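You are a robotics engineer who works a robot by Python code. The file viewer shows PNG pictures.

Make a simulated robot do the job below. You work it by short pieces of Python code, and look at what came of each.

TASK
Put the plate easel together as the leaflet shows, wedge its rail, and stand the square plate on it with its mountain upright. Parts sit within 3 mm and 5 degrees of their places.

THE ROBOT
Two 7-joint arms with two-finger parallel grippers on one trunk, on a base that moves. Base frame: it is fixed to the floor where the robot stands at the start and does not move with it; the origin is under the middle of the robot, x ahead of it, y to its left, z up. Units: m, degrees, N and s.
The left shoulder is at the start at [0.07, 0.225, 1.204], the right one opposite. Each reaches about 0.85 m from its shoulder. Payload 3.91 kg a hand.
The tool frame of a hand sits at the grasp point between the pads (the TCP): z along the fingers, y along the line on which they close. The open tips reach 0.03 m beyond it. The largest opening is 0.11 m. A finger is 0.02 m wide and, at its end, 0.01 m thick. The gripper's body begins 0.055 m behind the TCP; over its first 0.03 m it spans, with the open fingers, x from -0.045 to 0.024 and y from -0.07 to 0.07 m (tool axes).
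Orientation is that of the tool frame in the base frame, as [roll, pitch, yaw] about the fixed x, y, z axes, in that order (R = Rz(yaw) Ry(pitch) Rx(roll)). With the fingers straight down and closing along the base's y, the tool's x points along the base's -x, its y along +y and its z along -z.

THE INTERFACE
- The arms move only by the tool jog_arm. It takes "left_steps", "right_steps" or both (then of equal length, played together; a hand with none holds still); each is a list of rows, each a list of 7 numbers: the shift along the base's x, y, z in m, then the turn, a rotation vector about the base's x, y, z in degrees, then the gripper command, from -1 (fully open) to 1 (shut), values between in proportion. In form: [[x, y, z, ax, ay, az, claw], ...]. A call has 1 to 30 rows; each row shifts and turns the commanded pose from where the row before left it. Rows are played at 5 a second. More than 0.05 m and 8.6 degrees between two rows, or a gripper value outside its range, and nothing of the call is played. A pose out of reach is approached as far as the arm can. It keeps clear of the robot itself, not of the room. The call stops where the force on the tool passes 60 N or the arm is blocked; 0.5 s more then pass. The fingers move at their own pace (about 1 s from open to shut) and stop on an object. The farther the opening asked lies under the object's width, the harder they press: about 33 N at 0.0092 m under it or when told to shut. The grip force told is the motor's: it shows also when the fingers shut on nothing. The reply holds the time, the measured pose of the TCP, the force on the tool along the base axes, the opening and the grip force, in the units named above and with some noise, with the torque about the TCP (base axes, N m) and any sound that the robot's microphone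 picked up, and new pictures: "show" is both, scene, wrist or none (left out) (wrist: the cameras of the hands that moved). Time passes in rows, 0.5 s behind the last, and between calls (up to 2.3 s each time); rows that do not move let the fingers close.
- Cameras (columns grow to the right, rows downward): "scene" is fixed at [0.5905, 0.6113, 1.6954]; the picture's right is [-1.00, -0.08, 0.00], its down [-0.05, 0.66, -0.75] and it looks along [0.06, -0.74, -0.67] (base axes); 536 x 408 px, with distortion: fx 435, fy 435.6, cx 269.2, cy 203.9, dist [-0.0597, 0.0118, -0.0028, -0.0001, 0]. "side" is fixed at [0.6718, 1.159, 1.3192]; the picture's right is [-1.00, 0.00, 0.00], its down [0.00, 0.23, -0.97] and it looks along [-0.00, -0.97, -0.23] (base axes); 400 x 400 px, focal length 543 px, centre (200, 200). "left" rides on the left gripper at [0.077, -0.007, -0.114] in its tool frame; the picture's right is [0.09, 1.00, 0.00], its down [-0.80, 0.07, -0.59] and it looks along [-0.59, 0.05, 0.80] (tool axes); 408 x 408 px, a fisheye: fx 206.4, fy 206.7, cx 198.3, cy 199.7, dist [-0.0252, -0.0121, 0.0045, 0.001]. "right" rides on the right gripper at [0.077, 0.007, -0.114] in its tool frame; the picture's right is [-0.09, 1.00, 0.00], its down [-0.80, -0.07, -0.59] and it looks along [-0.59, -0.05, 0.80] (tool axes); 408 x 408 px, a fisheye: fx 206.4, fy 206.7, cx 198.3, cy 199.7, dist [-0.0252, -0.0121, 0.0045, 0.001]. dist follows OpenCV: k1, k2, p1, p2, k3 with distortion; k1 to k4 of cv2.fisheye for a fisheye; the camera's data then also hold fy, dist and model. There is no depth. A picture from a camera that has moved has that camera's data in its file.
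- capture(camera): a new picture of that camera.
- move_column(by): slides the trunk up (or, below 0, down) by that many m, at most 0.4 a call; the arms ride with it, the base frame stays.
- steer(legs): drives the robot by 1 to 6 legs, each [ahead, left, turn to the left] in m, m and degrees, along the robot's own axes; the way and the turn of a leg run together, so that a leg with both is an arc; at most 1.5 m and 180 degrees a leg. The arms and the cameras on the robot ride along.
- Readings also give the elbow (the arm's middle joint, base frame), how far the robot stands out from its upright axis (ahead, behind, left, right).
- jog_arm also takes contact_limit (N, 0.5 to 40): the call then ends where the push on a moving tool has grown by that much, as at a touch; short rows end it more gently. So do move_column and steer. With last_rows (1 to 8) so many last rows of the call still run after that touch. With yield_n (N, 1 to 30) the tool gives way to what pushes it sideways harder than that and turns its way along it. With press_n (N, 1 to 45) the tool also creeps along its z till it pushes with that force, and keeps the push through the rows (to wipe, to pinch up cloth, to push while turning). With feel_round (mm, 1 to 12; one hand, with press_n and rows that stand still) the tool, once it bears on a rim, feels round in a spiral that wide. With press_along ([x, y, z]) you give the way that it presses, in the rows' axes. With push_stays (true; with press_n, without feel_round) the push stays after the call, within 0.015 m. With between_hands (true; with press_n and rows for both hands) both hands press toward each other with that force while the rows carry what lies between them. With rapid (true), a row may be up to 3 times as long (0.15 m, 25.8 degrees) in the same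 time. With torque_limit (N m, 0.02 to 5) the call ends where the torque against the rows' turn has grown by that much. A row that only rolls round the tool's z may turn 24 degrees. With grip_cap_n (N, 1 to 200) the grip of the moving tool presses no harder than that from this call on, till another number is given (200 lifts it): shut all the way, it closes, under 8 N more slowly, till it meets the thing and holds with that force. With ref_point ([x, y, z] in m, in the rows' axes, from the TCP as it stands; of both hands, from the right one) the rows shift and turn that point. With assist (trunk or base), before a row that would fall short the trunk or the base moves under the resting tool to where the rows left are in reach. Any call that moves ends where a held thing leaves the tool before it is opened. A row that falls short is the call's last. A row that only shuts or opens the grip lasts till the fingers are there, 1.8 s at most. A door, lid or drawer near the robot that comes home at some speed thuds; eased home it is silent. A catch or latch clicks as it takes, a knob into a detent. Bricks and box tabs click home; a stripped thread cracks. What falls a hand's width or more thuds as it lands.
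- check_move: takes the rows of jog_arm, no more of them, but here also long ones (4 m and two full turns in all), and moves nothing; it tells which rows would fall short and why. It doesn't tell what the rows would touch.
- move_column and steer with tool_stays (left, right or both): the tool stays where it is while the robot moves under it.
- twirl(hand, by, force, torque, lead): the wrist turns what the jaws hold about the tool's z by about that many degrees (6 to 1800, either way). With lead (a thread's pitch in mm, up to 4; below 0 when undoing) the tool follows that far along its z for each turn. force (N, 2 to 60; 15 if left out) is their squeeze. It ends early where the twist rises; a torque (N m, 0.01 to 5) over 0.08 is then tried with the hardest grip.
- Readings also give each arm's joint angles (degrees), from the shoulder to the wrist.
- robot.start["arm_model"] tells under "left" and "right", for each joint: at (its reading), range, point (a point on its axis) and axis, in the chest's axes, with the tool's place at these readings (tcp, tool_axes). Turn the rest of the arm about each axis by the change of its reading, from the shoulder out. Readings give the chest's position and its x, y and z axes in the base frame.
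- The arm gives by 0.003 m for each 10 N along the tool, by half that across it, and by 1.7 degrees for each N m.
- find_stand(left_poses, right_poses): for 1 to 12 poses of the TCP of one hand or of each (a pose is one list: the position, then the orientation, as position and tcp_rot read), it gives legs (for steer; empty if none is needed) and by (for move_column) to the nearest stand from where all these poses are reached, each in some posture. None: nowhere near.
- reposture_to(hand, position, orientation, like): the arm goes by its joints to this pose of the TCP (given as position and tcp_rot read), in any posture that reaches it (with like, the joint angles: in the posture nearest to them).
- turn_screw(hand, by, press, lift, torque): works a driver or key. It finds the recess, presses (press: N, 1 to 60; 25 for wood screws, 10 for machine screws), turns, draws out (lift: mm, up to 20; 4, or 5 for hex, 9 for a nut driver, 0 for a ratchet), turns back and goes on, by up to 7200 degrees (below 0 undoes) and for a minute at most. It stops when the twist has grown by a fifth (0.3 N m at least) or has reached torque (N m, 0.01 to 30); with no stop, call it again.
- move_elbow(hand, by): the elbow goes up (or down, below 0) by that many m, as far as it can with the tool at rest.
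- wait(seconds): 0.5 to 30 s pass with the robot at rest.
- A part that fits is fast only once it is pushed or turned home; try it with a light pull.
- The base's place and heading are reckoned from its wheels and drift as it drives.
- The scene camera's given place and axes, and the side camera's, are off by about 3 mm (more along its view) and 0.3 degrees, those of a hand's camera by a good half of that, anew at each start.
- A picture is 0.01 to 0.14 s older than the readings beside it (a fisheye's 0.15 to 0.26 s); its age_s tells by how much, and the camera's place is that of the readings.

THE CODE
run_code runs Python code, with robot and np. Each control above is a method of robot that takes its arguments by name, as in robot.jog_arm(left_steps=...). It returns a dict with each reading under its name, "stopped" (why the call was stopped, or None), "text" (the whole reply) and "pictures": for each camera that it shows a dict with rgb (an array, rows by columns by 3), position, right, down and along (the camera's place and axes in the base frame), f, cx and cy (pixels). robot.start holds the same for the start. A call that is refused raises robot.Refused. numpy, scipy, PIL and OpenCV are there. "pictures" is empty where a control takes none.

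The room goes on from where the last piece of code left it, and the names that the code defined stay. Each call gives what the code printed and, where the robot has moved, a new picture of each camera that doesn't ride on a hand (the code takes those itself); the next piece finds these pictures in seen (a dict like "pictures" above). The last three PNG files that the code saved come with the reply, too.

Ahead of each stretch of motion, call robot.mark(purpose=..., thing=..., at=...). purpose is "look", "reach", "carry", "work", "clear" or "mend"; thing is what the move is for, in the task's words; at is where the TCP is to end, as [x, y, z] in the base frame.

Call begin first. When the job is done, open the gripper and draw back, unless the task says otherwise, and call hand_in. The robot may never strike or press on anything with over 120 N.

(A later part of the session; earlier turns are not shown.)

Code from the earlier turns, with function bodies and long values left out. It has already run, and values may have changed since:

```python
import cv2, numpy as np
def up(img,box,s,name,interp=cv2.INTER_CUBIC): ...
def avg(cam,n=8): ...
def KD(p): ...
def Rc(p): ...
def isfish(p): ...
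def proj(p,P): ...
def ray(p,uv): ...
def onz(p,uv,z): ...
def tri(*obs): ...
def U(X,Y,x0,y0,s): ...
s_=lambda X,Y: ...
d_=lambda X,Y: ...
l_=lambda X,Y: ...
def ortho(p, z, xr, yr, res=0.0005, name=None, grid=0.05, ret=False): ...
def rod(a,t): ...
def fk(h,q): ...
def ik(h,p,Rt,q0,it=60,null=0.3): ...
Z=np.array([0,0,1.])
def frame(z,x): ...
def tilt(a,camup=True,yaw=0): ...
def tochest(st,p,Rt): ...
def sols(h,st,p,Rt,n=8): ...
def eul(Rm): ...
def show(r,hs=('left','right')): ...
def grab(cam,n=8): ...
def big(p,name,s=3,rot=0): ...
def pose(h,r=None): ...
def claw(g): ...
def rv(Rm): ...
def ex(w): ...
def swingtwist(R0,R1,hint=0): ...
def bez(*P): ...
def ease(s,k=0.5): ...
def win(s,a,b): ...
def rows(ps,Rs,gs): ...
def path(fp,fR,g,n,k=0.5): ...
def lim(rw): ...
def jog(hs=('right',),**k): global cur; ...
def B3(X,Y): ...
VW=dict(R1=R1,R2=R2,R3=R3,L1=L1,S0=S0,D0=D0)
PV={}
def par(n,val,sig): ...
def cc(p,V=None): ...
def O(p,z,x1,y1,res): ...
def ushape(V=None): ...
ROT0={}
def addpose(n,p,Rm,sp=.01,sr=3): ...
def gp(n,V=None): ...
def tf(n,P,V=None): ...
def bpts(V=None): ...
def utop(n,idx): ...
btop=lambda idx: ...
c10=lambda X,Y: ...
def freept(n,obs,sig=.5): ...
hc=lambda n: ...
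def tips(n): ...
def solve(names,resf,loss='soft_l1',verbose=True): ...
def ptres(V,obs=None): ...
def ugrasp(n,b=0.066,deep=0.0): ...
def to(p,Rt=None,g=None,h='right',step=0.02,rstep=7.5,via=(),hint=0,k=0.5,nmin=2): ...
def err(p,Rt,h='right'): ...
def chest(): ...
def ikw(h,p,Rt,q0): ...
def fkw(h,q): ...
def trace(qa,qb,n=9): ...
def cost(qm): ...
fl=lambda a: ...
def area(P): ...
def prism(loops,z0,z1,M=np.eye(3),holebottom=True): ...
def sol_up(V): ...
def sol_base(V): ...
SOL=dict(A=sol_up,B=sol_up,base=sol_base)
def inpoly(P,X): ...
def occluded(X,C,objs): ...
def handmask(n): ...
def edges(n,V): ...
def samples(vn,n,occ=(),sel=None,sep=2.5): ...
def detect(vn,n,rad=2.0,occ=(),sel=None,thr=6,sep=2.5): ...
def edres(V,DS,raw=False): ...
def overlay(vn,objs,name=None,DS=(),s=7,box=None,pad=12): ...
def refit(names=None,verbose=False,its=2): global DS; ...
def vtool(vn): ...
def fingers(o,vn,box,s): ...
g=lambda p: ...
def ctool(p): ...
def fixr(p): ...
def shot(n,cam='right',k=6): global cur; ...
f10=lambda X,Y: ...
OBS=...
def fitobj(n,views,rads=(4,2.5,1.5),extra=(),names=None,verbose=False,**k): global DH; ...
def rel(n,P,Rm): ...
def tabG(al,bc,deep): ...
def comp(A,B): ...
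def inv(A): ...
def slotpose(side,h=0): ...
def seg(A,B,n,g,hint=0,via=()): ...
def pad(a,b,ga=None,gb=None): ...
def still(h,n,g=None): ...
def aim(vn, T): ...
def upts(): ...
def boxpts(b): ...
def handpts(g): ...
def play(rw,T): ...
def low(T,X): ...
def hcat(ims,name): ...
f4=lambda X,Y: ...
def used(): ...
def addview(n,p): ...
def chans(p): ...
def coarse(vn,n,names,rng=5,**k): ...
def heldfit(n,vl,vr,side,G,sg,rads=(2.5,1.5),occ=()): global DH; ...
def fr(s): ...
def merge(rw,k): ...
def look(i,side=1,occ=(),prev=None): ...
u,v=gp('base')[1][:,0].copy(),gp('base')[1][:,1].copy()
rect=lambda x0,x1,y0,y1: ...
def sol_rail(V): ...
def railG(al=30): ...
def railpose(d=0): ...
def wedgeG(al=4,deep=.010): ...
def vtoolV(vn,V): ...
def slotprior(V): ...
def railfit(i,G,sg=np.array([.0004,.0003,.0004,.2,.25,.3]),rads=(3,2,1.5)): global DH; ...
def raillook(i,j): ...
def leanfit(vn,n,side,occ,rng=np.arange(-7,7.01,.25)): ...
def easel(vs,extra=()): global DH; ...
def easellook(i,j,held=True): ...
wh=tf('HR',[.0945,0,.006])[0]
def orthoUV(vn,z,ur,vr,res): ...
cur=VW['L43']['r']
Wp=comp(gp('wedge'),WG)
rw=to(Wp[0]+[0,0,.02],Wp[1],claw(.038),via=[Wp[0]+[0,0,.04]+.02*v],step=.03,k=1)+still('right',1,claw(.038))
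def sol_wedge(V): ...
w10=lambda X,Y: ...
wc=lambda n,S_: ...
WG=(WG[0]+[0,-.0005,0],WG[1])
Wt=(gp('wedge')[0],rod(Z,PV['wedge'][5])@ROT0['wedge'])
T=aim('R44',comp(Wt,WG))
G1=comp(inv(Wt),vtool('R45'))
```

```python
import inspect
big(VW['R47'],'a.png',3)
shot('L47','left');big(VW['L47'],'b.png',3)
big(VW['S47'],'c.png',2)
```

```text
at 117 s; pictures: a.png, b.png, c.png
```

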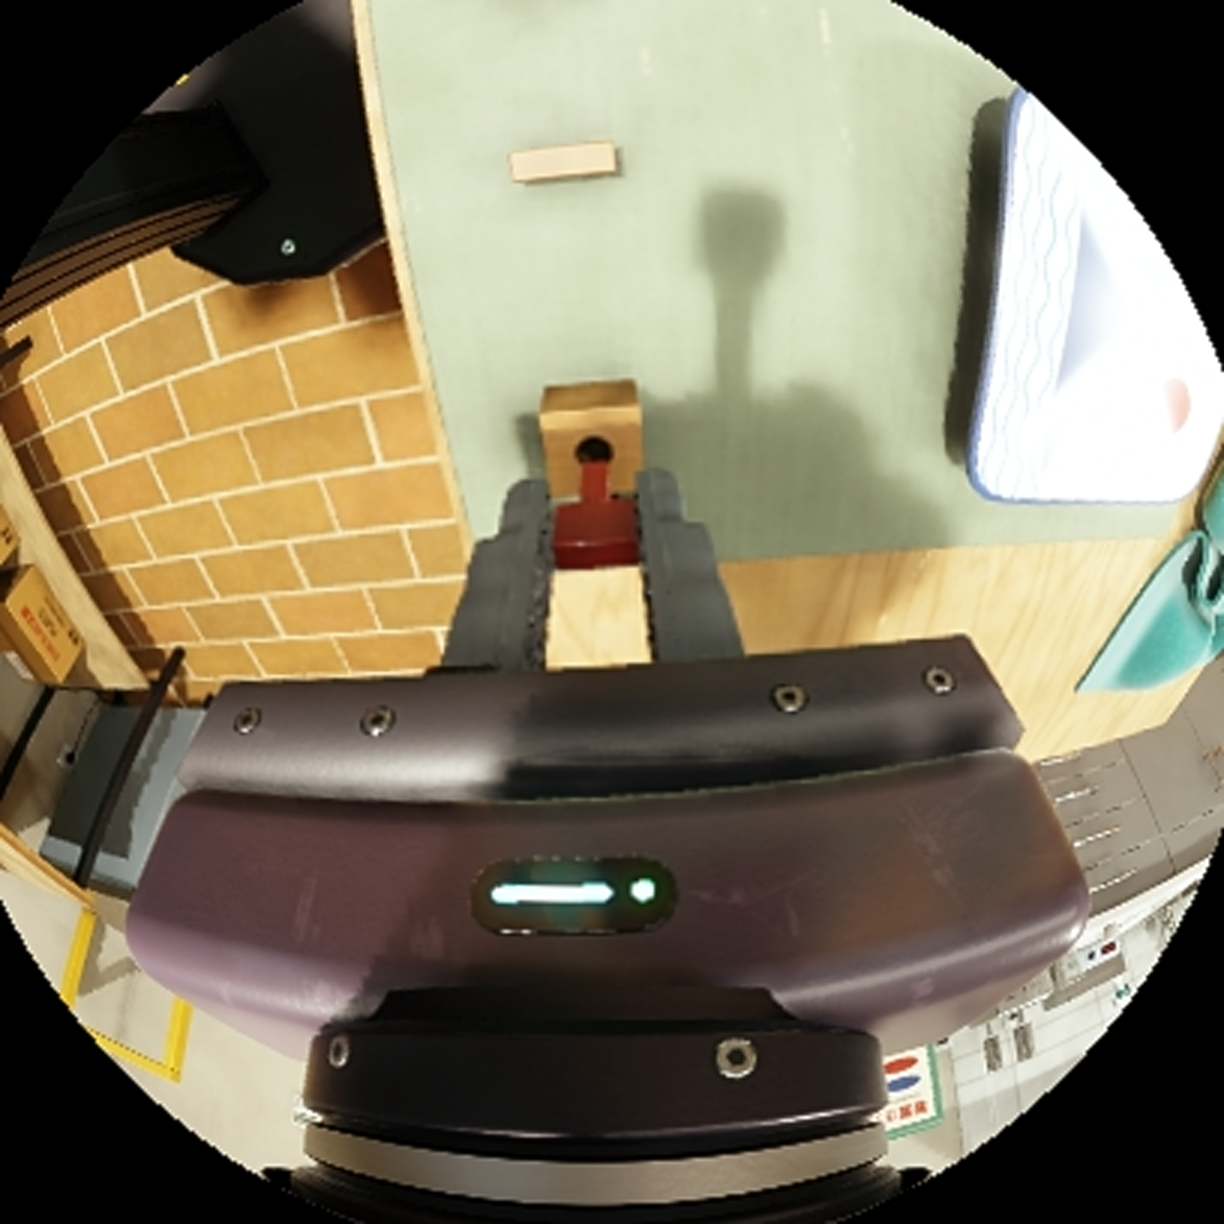

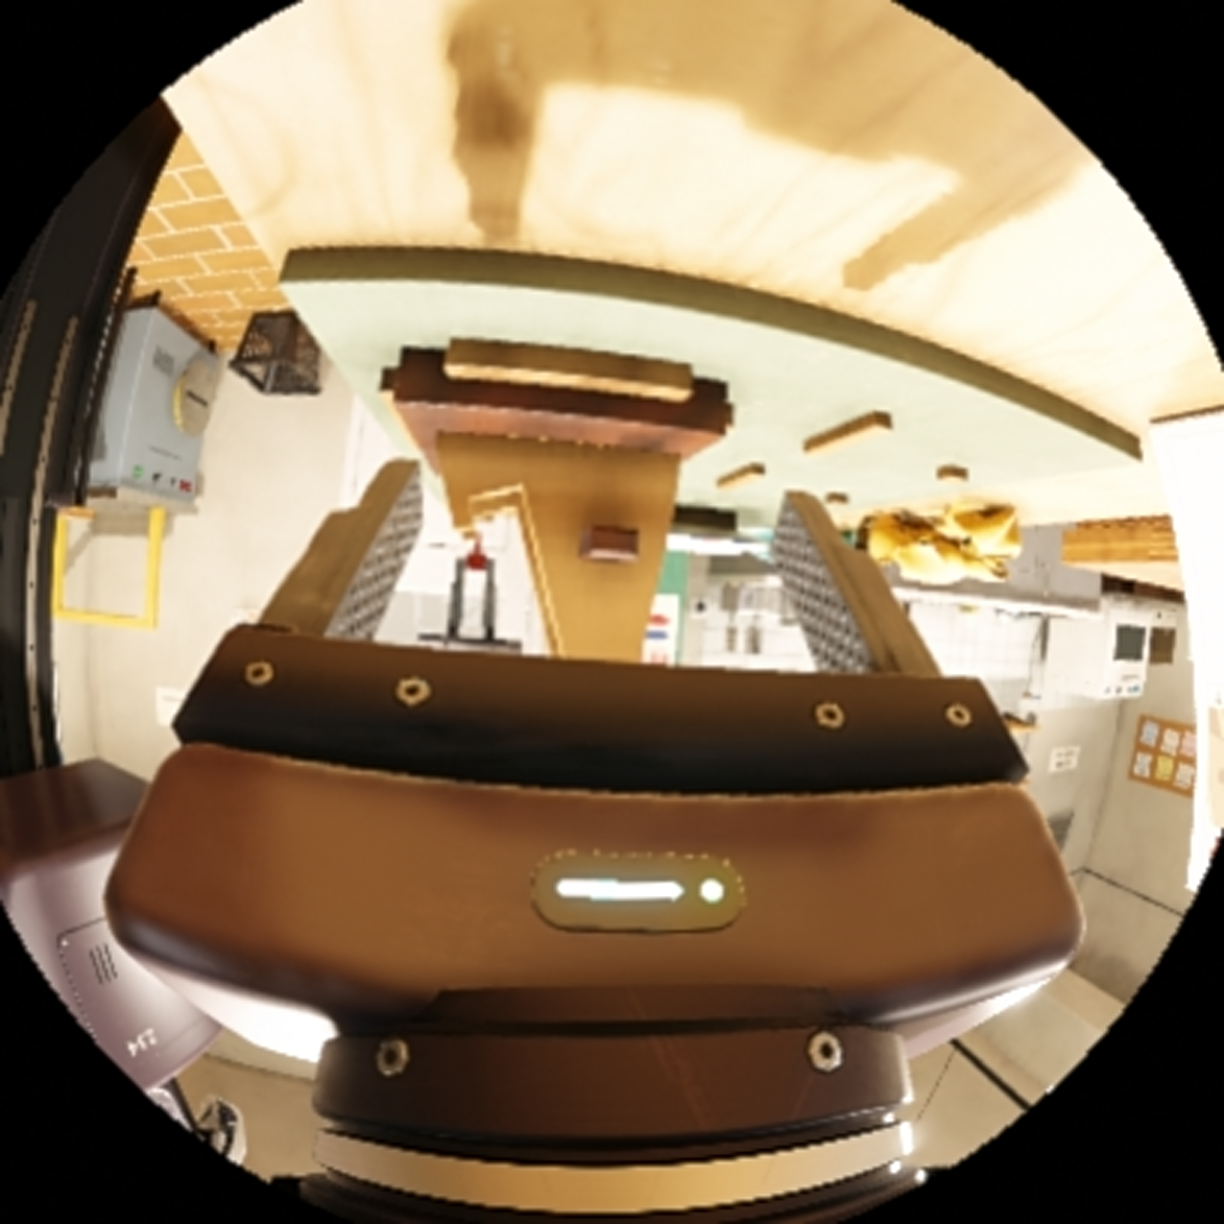

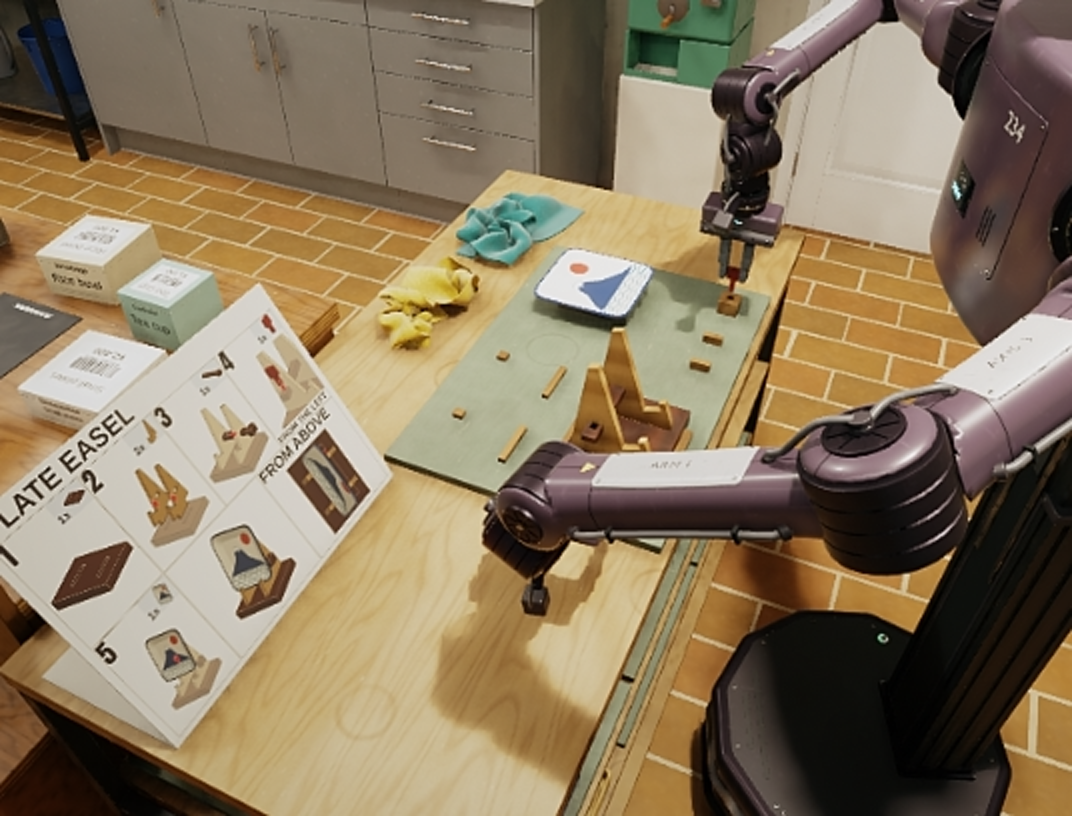

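```python
a=up(VW['R47']['rgb'],(165,120,235,200),12,'a.png')
b=up(VW['R46']['rgb'],(165,120,235,200),12,'a.png')
hcat([a,b],'a.png')
up(VW['S0']['rgb'],(100,135,200,275),9,'b.png')
ims=[]
for n in ['R43','R44','R45','R26','R25']:
    q=proj(cc(n),gp('wedge')[0][None]-[0,0,.015])[0].round().astype(int);print(n,q,np.linalg.norm(cc(n)['position']-gp('wedge')[0]))
    if 25<q[0]<383 and 25<q[1]<383: ims.append(up(VW[n]['rgb'],(q[0]-25,q[1]-25,q[0]+25,q[1]+25),8,'t.png'))
hcat(ims,'c.png')
```

```text
R43 [188 300] 0.30356583183879304
R44 [197 161] 0.17363716469121038
R45 [198 172] 0.15786143991116483
R26 [ 266 -126] 0.2097641149536479
R25 [ 259 -104] 0.21862371460505567
at 117 s; pictures: b.png, t.png, c.png
```

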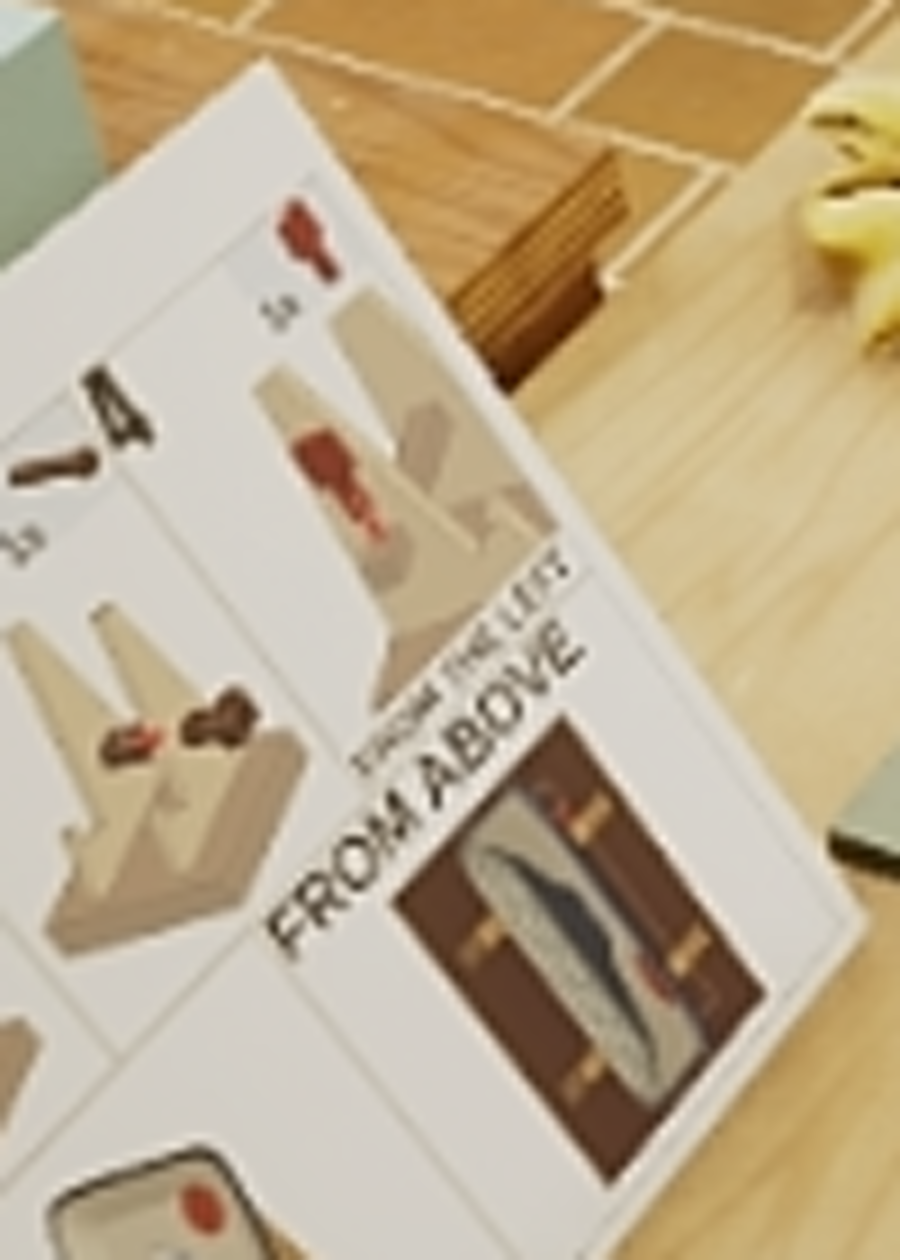

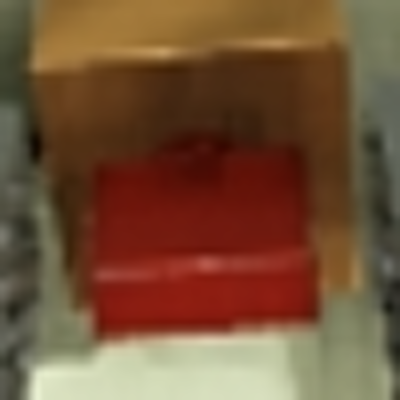

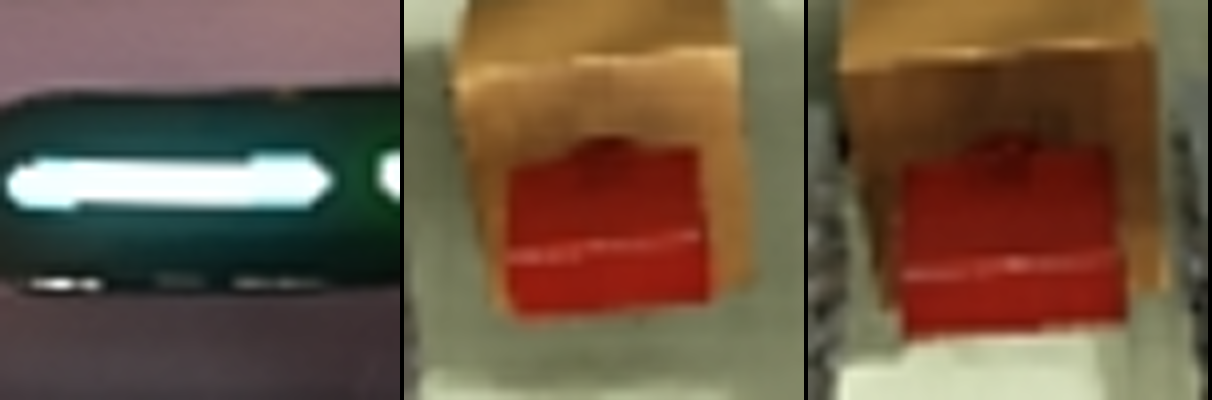

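```python
def zoom(vn,box,s,gam=1):
    x0,y0,x1,y1=box;im=(255*(VW[vn]['rgb'][y0:y1,x0:x1]/255.)**gam).astype(np.uint8);return cv2.resize(im,None,fx=s,fy=s,interpolation=cv2.INTER_CUBIC)
hcat([zoom('R47',(172,125,228,195),14,.7),zoom('R46',(172,125,228,195),14,.7)],'a.png')
ims=[]
for n in ['L47','S47','D47']:
    q=proj(cc(n),pose('right')[0][None]-[0,0,.045])[0].round().astype(int);print(n,q)
    ims.append(zoom(n,(q[0]-15,q[1]-20,q[0]+15,q[1]+20),16))
hcat(ims,'b.png')
for n in ['R1','R2','R3','R4','R25','R26','R27','R28','R29','R30','L1']:
    q=proj(cc(n),gp('wedge')[0][None]-[0,0,.015])[0].round().astype(int);print(n,q,(cc(n)['position']-gp('wedge')[0])@np.c_[u,v,Z])
```

```text
L47 [159 182]
S47 [365 143]
D47 [285 197]
R1 [222 106] [-0.0531 -0.0594  0.3613]
R2 [341 111] [0.1635 0.0127 0.2499]
R3 [117 413] [0.1851 0.3003 0.1918]
R4 [118 422] [0.1916 0.3154 0.1722]
R25 [ 259 -104] [0.0998 0.1515 0.1219]
R26 [ 266 -126] [0.1009 0.1538 0.1008]
R27 [ 262 -125] [0.0994 0.1519 0.1001]
R28 [ 257 -113] [0.0991 0.1522 0.1124]
R29 [133 605] [0.0496 0.1887 0.1282]
R30 [136 601] [0.0492 0.1877 0.129 ]
L1 [ 46 112] [-0.1664  0.272   0.3427]
at 117 s; pictures: a.png, b.png
```

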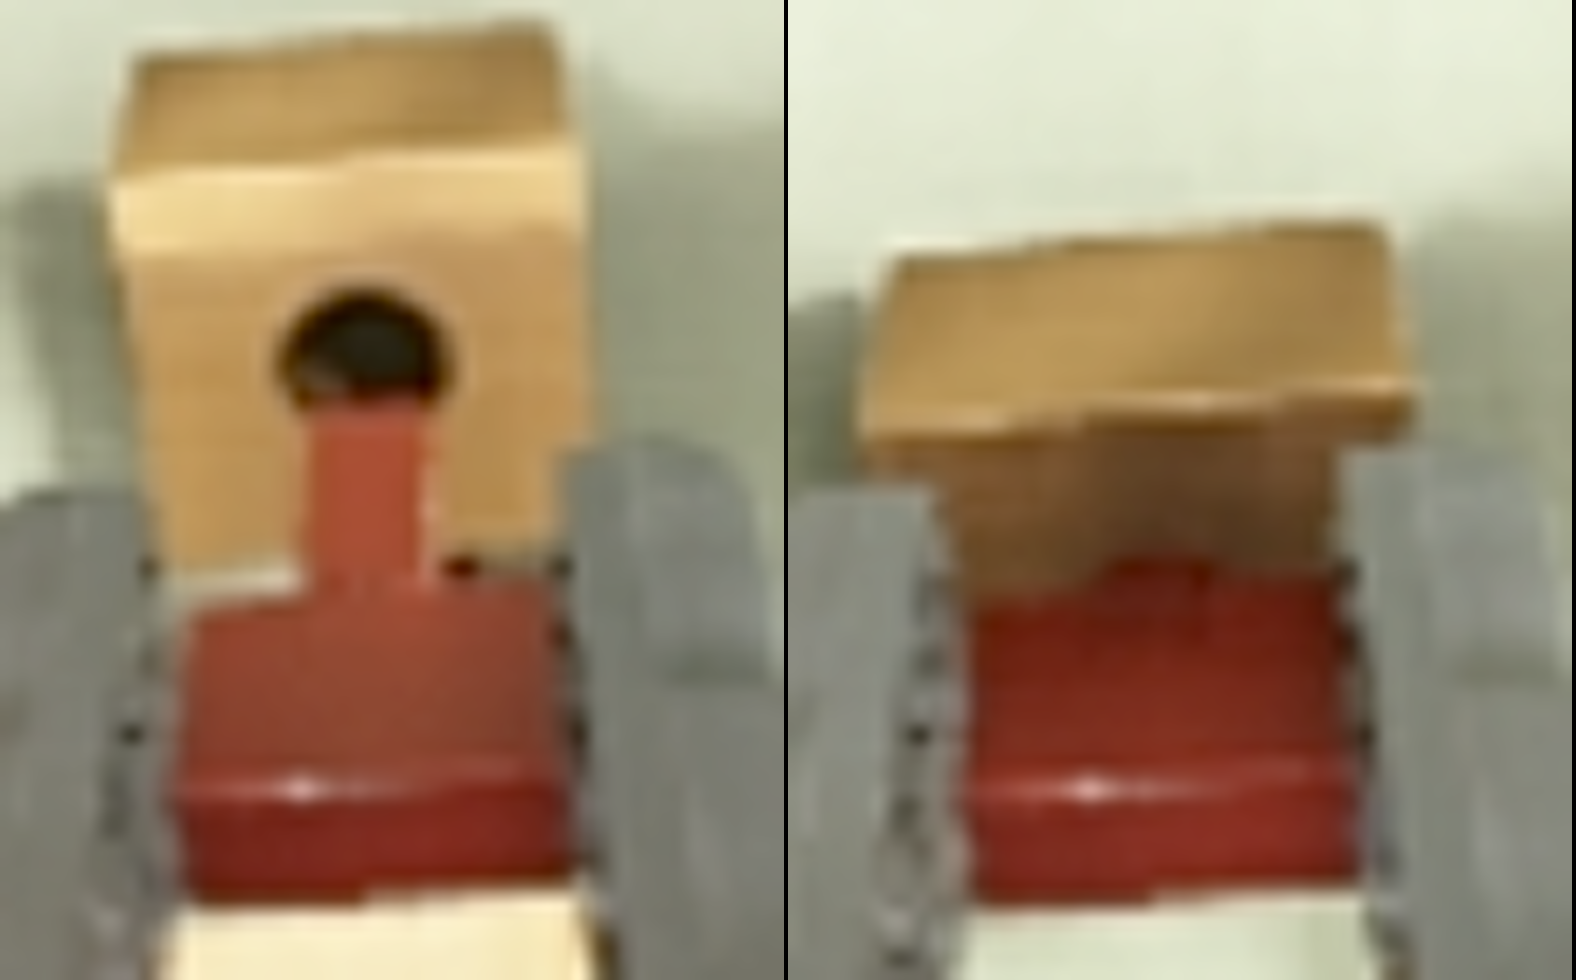

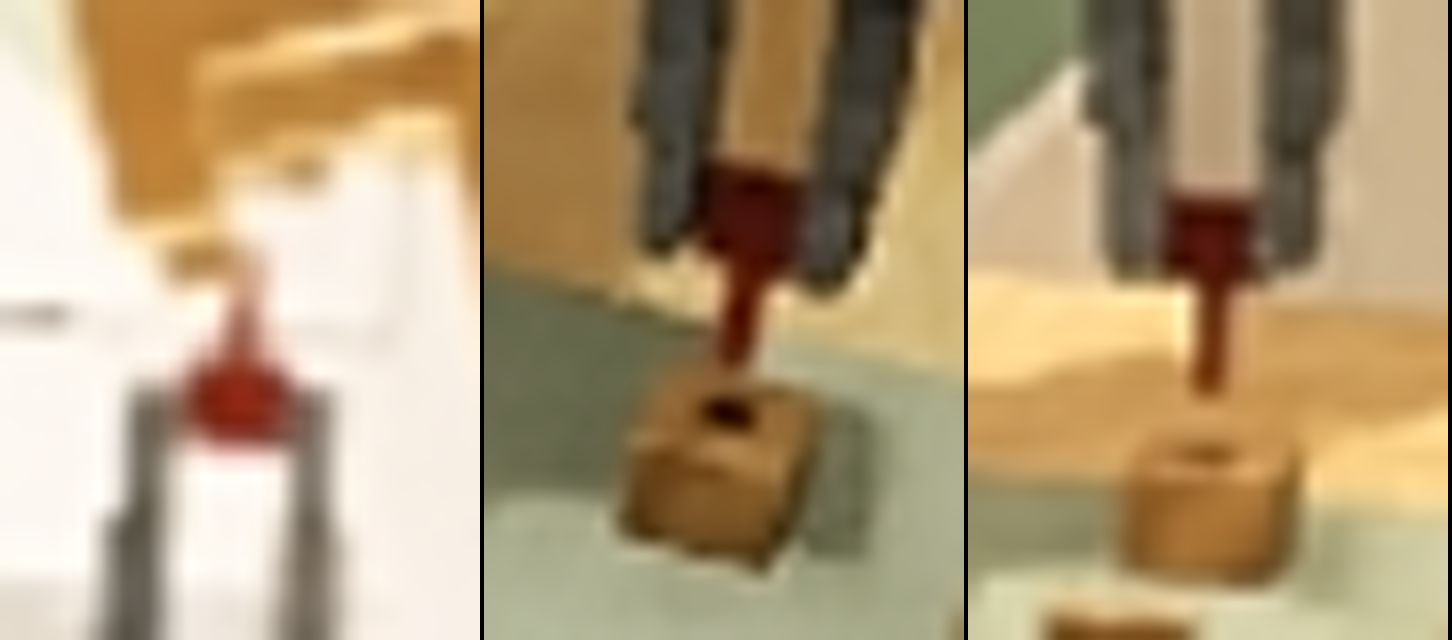

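```python
print([k for k in PV if k.startswith('v_R4')],PV['v_R45'],PV['v_R46'],PV['v_R47'])
T=vtool('R47');addpose('HW',*comp(T,inv(WG)),.002,2)
fitobj('HW',['R47'],rads=(2.5,1.5),verbose=True)
overlay('R47',['HW'],'a.png',DH,s=14,box=(172,125,228,195))
print('wedge in tool',comp(inv(T),gp('HW')),inv(WG))
P,Rm=gp('HW');c=cc('R47')
def loc(vn,uv,T):
    c=cc(vn);r_=ray(c,uv);o=(c['position']-T[0])@T[1];d=np.ravel(r_)[-3:]@T[1];return o,d
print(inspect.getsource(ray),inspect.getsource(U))
for nm,xy in dict(tipL=(305,410),tipR=(428,403),rootL=(303,590),rootR=(432,580),headBL=(190,608),headBR=(550,578),headTL=(178,795),headTR=(560,772)).items():
    o,d=loc('R47',U(*xy,172,125,14),gp('HW'))
    print(nm,[ (1e3*(o+d*(z-o[2])/d[2])).round(1) for z in ([-.040,-.042,-.044] if nm[:3]=='tip' else [-.019,-.02] if nm[:5]!='headT' else [0])])
```

```text
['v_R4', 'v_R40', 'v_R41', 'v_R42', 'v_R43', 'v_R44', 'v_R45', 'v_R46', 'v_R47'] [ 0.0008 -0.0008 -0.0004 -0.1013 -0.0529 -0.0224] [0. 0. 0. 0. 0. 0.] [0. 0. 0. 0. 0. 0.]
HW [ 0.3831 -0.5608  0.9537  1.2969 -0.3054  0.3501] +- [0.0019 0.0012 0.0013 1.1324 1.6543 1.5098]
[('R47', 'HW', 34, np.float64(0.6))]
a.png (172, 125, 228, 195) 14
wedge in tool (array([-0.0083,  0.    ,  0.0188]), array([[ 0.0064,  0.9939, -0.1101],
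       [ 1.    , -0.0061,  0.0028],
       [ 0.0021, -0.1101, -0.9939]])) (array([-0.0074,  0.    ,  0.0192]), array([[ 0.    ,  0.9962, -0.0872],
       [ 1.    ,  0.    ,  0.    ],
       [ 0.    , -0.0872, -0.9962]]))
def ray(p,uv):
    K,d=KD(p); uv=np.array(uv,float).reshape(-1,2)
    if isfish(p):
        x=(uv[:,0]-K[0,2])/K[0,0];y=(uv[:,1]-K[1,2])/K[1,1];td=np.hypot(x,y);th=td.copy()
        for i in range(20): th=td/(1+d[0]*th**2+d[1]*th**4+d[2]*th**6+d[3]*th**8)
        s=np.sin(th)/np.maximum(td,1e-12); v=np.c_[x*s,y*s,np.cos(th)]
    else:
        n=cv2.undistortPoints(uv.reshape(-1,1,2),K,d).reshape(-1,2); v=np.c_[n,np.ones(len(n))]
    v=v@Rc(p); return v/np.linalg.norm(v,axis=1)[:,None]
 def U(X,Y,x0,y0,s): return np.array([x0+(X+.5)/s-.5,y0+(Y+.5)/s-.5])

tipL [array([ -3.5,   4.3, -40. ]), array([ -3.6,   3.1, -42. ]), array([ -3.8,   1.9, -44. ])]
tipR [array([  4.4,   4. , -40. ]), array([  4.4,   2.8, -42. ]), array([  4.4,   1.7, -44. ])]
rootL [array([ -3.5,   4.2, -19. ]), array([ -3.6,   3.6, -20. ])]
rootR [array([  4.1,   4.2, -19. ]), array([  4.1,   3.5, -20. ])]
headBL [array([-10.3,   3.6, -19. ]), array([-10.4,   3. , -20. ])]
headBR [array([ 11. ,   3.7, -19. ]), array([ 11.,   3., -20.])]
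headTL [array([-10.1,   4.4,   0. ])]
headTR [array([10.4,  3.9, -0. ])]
at 117 s; pictures: a.png
```

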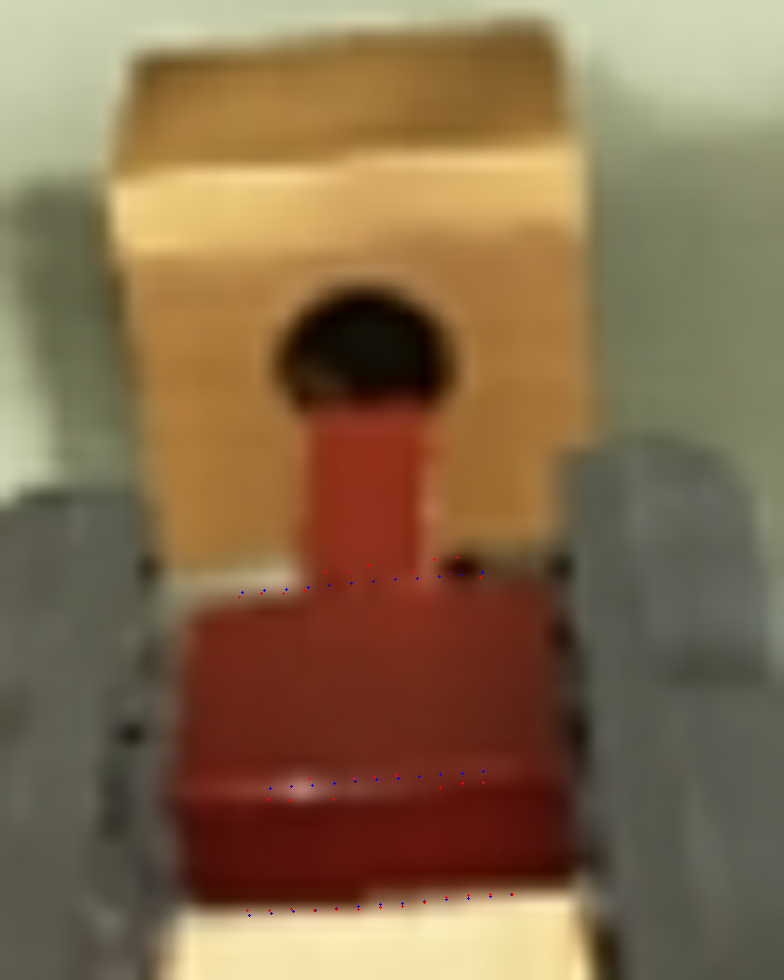

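```python
def cloud(names,ds=.002):
    o=[]
    for n in names:
        for e in edges(n,PV):
            k=max(2,int(np.linalg.norm(e[1]-e[0])/ds)+1);o.append(tf(n,e[0]+np.linspace(0,1,k)[:,None]*(e[1]-e[0])))
    return np.concatenate(o)
def bdist(T,box,X):
    L=(X-T[0])@T[1];b=np.array(box);d=np.maximum(b[:,0]-L,L-b[:,1]);return (np.linalg.norm(np.maximum(d,0),axis=1)+np.minimum(d.max(1),0)).min()
def hboxes(g): return dict(fing=[(-.01,.01),(-g/2-.012,g/2+.012),(-.005,.03)],fing2=[(-.011,.011),(-g/2-.02,g/2+.02),(-.055,-.005)],body=[(-.045,.024),(-.07,.07),(-.1,-.055)],cam=[(.055,.1),(-.025,.025),(-.137,-.092)])
EZ=cloud(['UL','UR','HR','base'])
Wl=pose('right')
Wi=comp((wh+[0,0,.02],np.c_[u,v,Z]),WG);Wa=(Wi[0]+[0,0,.032]+.002*v,Wi[1])
for via in ([Wl[0]+[0,0,.06]+.1*v, Wa[0]-.12*u+.04*v+[0,0,.01]],[Wl[0]+[0,0,.08]+.05*v, Wa[0]-.14*u+.02*v+[0,0,.02],Wa[0]-.04*u+.04*v+[0,0,.01]]):
    rw=to(Wa[0],Wa[1],via=via,step=.03);Ts=play(rw,Wl);print(lim(rw))
    for T in Ts[4:]:
        print((T[0]@np.c_[u,v,Z]).round(3),{k:round(bdist(T,b,EZ)*1e3) for k,b in hboxes(.021).items()},round(1e3*bdist(comp(T,inv(WG)),[(-.011,.011),(-.0045,.0045),(-.044,0)],EZ)))
print(robot.check_move(right_steps=rw)['text'])
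```

```text
(26, np.float64(0.029), np.float64(0.03))
[ 0.548 -0.348  0.989] {'fing': 234, 'fing2': 242, 'body': 243, 'cam': 178} 241
[ 0.547 -0.331  0.994] {'fing': 220, 'fing2': 229, 'body': 229, 'cam': 163} 225
[ 0.546 -0.312  0.999] {'fing': 203, 'fing2': 214, 'body': 212, 'cam': 147} 206
[ 0.545 -0.29   1.003] {'fing': 184, 'fing2': 196, 'body': 191, 'cam': 130} 186
[ 0.543 -0.266  1.008] {'fing': 164, 'fing2': 174, 'body': 167, 'cam': 112} 164
[ 0.542 -0.24   1.011] {'fing': 144, 'fing2': 152, 'body': 142, 'cam': 96} 140
[ 0.541 -0.212  1.015] {'fing': 123, 'fing2': 130, 'body': 116, 'cam': 85} 116
[ 0.54  -0.183  1.018] {'fing': 99, 'fing2': 109, 'body': 90, 'cam': 81} 94
[ 0.54  -0.155  1.02 ] {'fing': 78, 'fing2': 83, 'body': 65, 'cam': 84} 75
[ 0.54  -0.126  1.022] {'fing': 61, 'fing2': 60, 'body': 45, 'cam': 87} 61
[ 0.541 -0.098  1.024] {'fing': 43, 'fing2': 45, 'body': 37, 'cam': 86} 36
[ 0.543 -0.072  1.025] {'fing': 37, 'fing2': 40, 'body': 40, 'cam': 87} 20
[ 0.546 -0.049  1.025] {'fing': 35, 'fing2': 38, 'body': 42, 'cam': 88} 21
[ 0.551 -0.027  1.026] {'fing': 38, 'fing2': 39, 'body': 39, 'cam': 89} 30
[ 0.556 -0.009  1.026] {'fing': 27, 'fing2': 30, 'body': 39, 'cam': 93} 27
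[0.562 0.006 1.025] {'fing': 20, 'fing2': 24, 'body': 40, 'cam': 99} 20
[0.57  0.018 1.025] {'fing': 14, 'fing2': 17, 'body': 40, 'cam': 103} 14
[0.578 0.026 1.024] {'fing': 6, 'fing2': 10, 'body': 41, 'cam': 107} 6
[0.587 0.032 1.023] {'fing': 7, 'fing2': 10, 'body': 40, 'cam': 110} 4
[0.595 0.034 1.023] {'fing': 9, 'fing2': 13, 'body': 40, 'cam': 111} 7
[0.604 0.035 1.022] {'fing': 10, 'fing2': 13, 'body': 39, 'cam': 111} 8
[0.612 0.034 1.021] {'fing': 9, 'fing2': 12, 'body': 38, 'cam': 110} 7
[0.62  0.032 1.021] {'fing': 7, 'fing2': 10, 'body': 37, 'cam': 108} 6
(31, np.float64(0.0296), np.float64(0.02))
[ 0.547 -0.358  0.996] {'fing': 246, 'fing2': 253, 'body': 254, 'cam': 188} 251
[ 0.546 -0.343  1.002] {'fing': 233, 'fing2': 242, 'body': 243, 'cam': 176} 237
[ 0.544 -0.325  1.008] {'fing': 218, 'fing2': 229, 'body': 226, 'cam': 162} 221
[ 0.541 -0.304  1.013] {'fing': 201, 'fing2': 212, 'body': 206, 'cam': 146} 202
[ 0.539 -0.28   1.018] {'fing': 182, 'fing2': 192, 'body': 183, 'cam': 130} 180
[ 0.537 -0.254  1.023] {'fing': 162, 'fing2': 170, 'body': 158, 'cam': 114} 157
[ 0.535 -0.226  1.026] {'fing': 141, 'fing2': 149, 'body': 133, 'cam': 102} 134
[ 0.533 -0.197  1.029] {'fing': 117, 'fing2': 125, 'body': 107, 'cam': 95} 111
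[ 0.532 -0.167  1.032] {'fing': 96, 'fing2': 99, 'body': 82, 'cam': 96} 91
[ 0.532 -0.138  1.033] {'fing': 77, 'fing2': 77, 'body': 62, 'cam': 100} 76
[ 0.533 -0.109  1.035] {'fing': 58, 'fing2': 59, 'body': 51, 'cam': 100} 52
[ 0.534 -0.082  1.035] {'fing': 49, 'fing2': 52, 'body': 51, 'cam': 100} 34
[ 0.537 -0.057  1.035] {'fing': 47, 'fing2': 50, 'body': 52, 'cam': 100} 31
[ 0.541 -0.035  1.035] {'fing': 46, 'fing2': 49, 'body': 50, 'cam': 100} 34
[ 0.545 -0.015  1.034] {'fing': 41, 'fing2': 43, 'body': 47, 'cam': 103} 38
[0.551 0.002 1.034] {'fing': 34, 'fing2': 37, 'body': 48, 'cam': 107} 29
[0.557 0.016 1.033] {'fing': 28, 'fing2': 32, 'body': 48, 'cam': 112} 27
[0.563 0.026 1.031] {'fing': 22, 'fing2': 26, 'body': 48, 'cam': 116} 22
[0.571 0.034 1.03 ] {'fing': 18, 'fing2': 22, 'body': 47, 'cam': 119} 17
[0.578 0.04  1.029] {'fing': 17, 'fing2': 21, 'body': 46, 'cam': 121} 15
[0.585 0.043 1.028] {'fing': 18, 'fing2': 22, 'body': 45, 'cam': 121} 16
[0.592 0.044 1.026] {'fing': 19, 'fing2': 23, 'body': 44, 'cam': 121} 14
[0.598 0.044 1.025] {'fing': 19, 'fing2': 22, 'body': 43, 'cam': 120} 11
[0.604 0.042 1.024] {'fing': 17, 'fing2': 21, 'body': 42, 'cam': 118} 10
[0.609 0.04  1.023] {'fing': 15, 'fing2': 18, 'body': 41, 'cam': 116} 9
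[0.613 0.037 1.022] {'fing': 12, 'fing2': 16, 'body': 39, 'cam': 113} 8
[0.617 0.035 1.021] {'fing': 10, 'fing2': 13, 'body': 38, 'cam': 110} 7
[0.62  0.032 1.021] {'fing': 7, 'fing2': 10, 'body': 37, 'cam': 108} 6
Traceback (most recent call last):
  File "code80", line 17, in <module>
    print(robot.check_move(right_steps=rw)['text'])
          ~~~~~~~~~~~~~~~~^^^^^^^^^^^^^^^^
Refused: the rows must be a list of 1 to 30 entries
at 117 s; pictures: none, as the robot has not moved
```

```python
rw=to(Wa[0],Wa[1],via=via,step=.036)+still('right',1)
c=robot.check_move(right_steps=rw);print(lim(rw),c['text'])
if 'short' not in c['text'] or 'no row' in c['text'].lower():
    robot.mark(purpose='carry',thing='the wedge',at=list(map(float,Wa[0])))
    jog(right_steps=rw,hs=('right','left'))
    shot('R48');shot('L48','left');big(VW['R48'],'a.png',3);big(VW['L48'],'b.png',3)
```

```text
(27, np.float64(0.0353), np.float64(0.03)) every row is in reach
t 123.4 stopped None
right [0.5926, -0.1818, 1.0207] [179.7, 5.3, 70.3] F [-0.6, 0.6, -0.1] T [-0.01, -0.01, -0.04] gap 0.0206 33.0 q [100.8, -0.9, -120.2, 74.4, -68.5, 18.2, -85.1]
left [0.6119, -0.0628, 0.9584] [-179.9, 55.0, 76.5] F [-0.6, -0.4, 0.1] T [-0.01, 0.01, 0.01] gap 0.0939 0.0 q [74.1, 38.0, -106.8, 66.0, -39.8, 50.8, 25.7]
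["right joints allow a turn about the tool's z of: [260.0, -100.0]"]
at 123 s; pictures: scene, side, a.png, b.png
```

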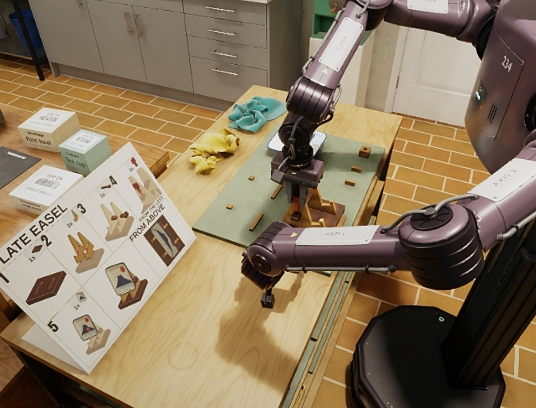

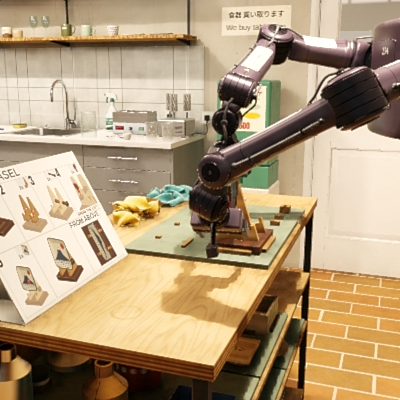

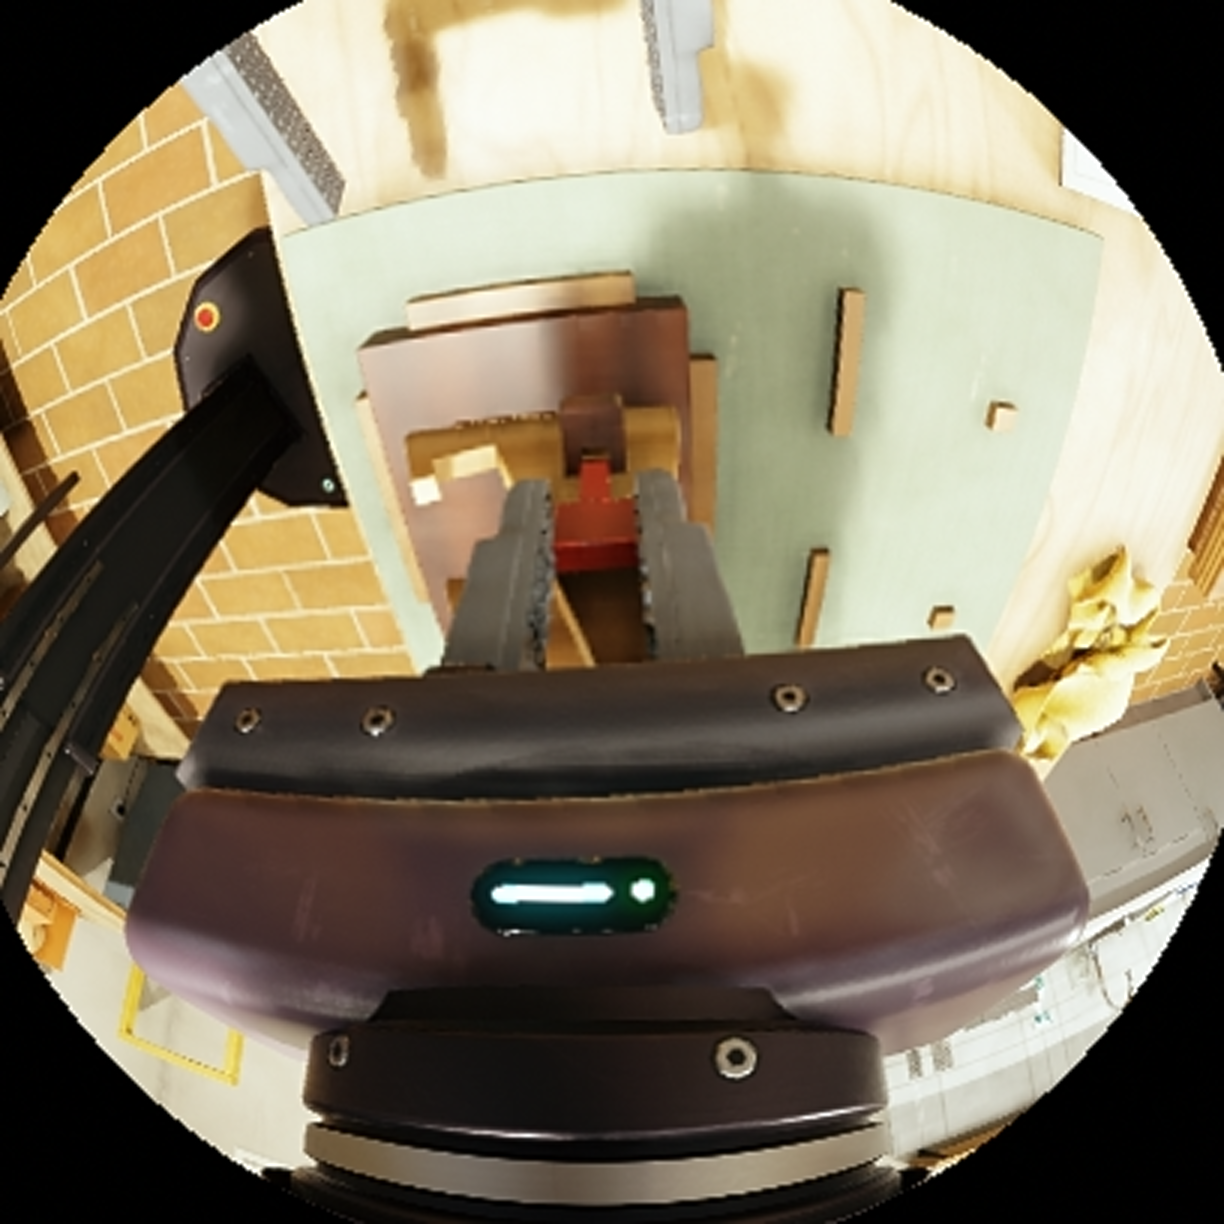

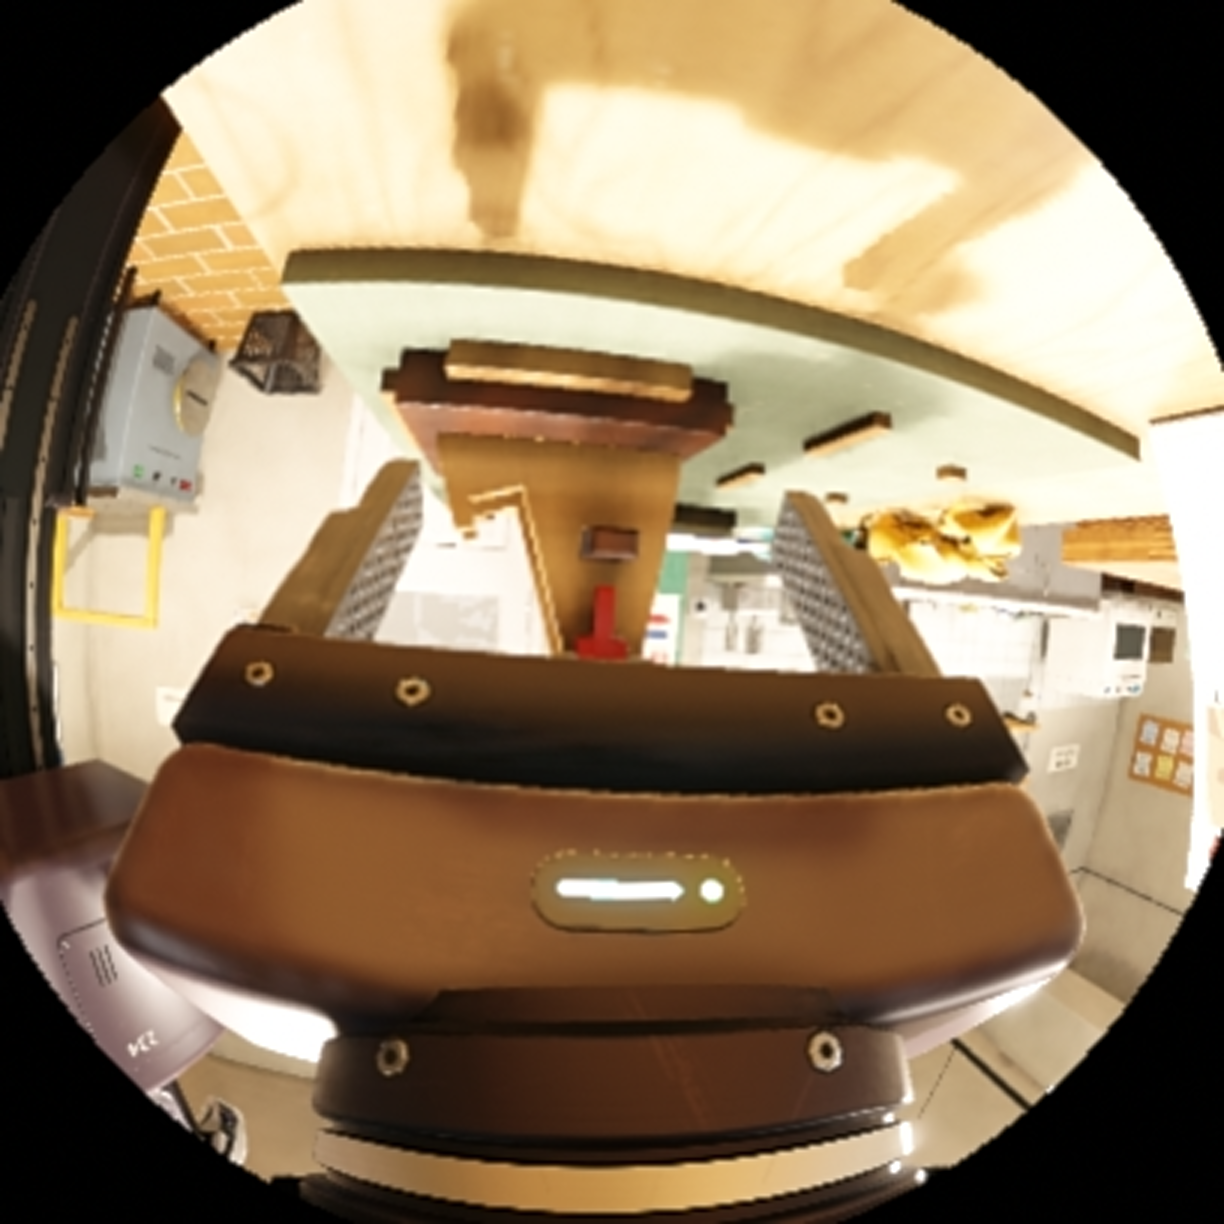

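```python
PV['v_L48']=PV['v_L42'].copy()
print(coarse('L48','base',['v_L48'],sel=[0,1,2,3],occ=['UR','UL','HR']),coarse('R48','base',['v_R48'],sel=[0,1,2,3],occ=['UR','UL','HR']))
al=['HR','UL','base'];oc=lambda n:[x for x in al+['UR'] if x!=n]
for rad in (2.5,1.5,1.2):
    DH=[detect(w,n,rad=rad,occ=oc(n),sel=[0,1,2,3] if n=='base' else None) for w in ['R48','L48'] for n in al]
    solve(['v_R48','v_L48'],lambda V:edres(V,DH),verbose=rad<1.3)
print([(d['v'],d['n'],len(e),e.std().round(2)) for d,e in zip(DH,edres(PV,DH,True))])
hcat([zoom('R48',(172,120,228,195),13,.7),zoom('L48',(180,165,225,225),16,.7)],'a.png')
overlay('R48',al,'b.png',DH,box=(110,90,240,230));overlay('L48',al+['UR'],'c.png',DH,box=(120,105,250,225))
```

```text
[ 1.  -0.5] [ 0.5 -0.5]
v_R48 [-0.0017  0.0014  0.0001 -0.1473 -0.2632  0.1052] +- [0.0004 0.0005 0.0004 0.1325 0.1073 0.109 ]
v_L48 [-0.0003  0.0015 -0.0002 -0.1009  0.035  -0.1683] +- [0.0007 0.0006 0.0006 0.131  0.1514 0.1123]
[('R48', 'HR', 46, np.float64(0.48)), ('R48', 'UL', 87, np.float64(0.42)), ('R48', 'base', 154, np.float64(0.36)), ('L48', 'HR', 13, np.float64(0.75)), ('L48', 'UL', 72, np.float64(0.37)), ('L48', 'base', 84, np.float64(0.24))]
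b.png (110, 90, 240, 230) 7
c.png (120, 105, 250, 225) 7
at 123 s; pictures: a.png, b.png, c.png
```

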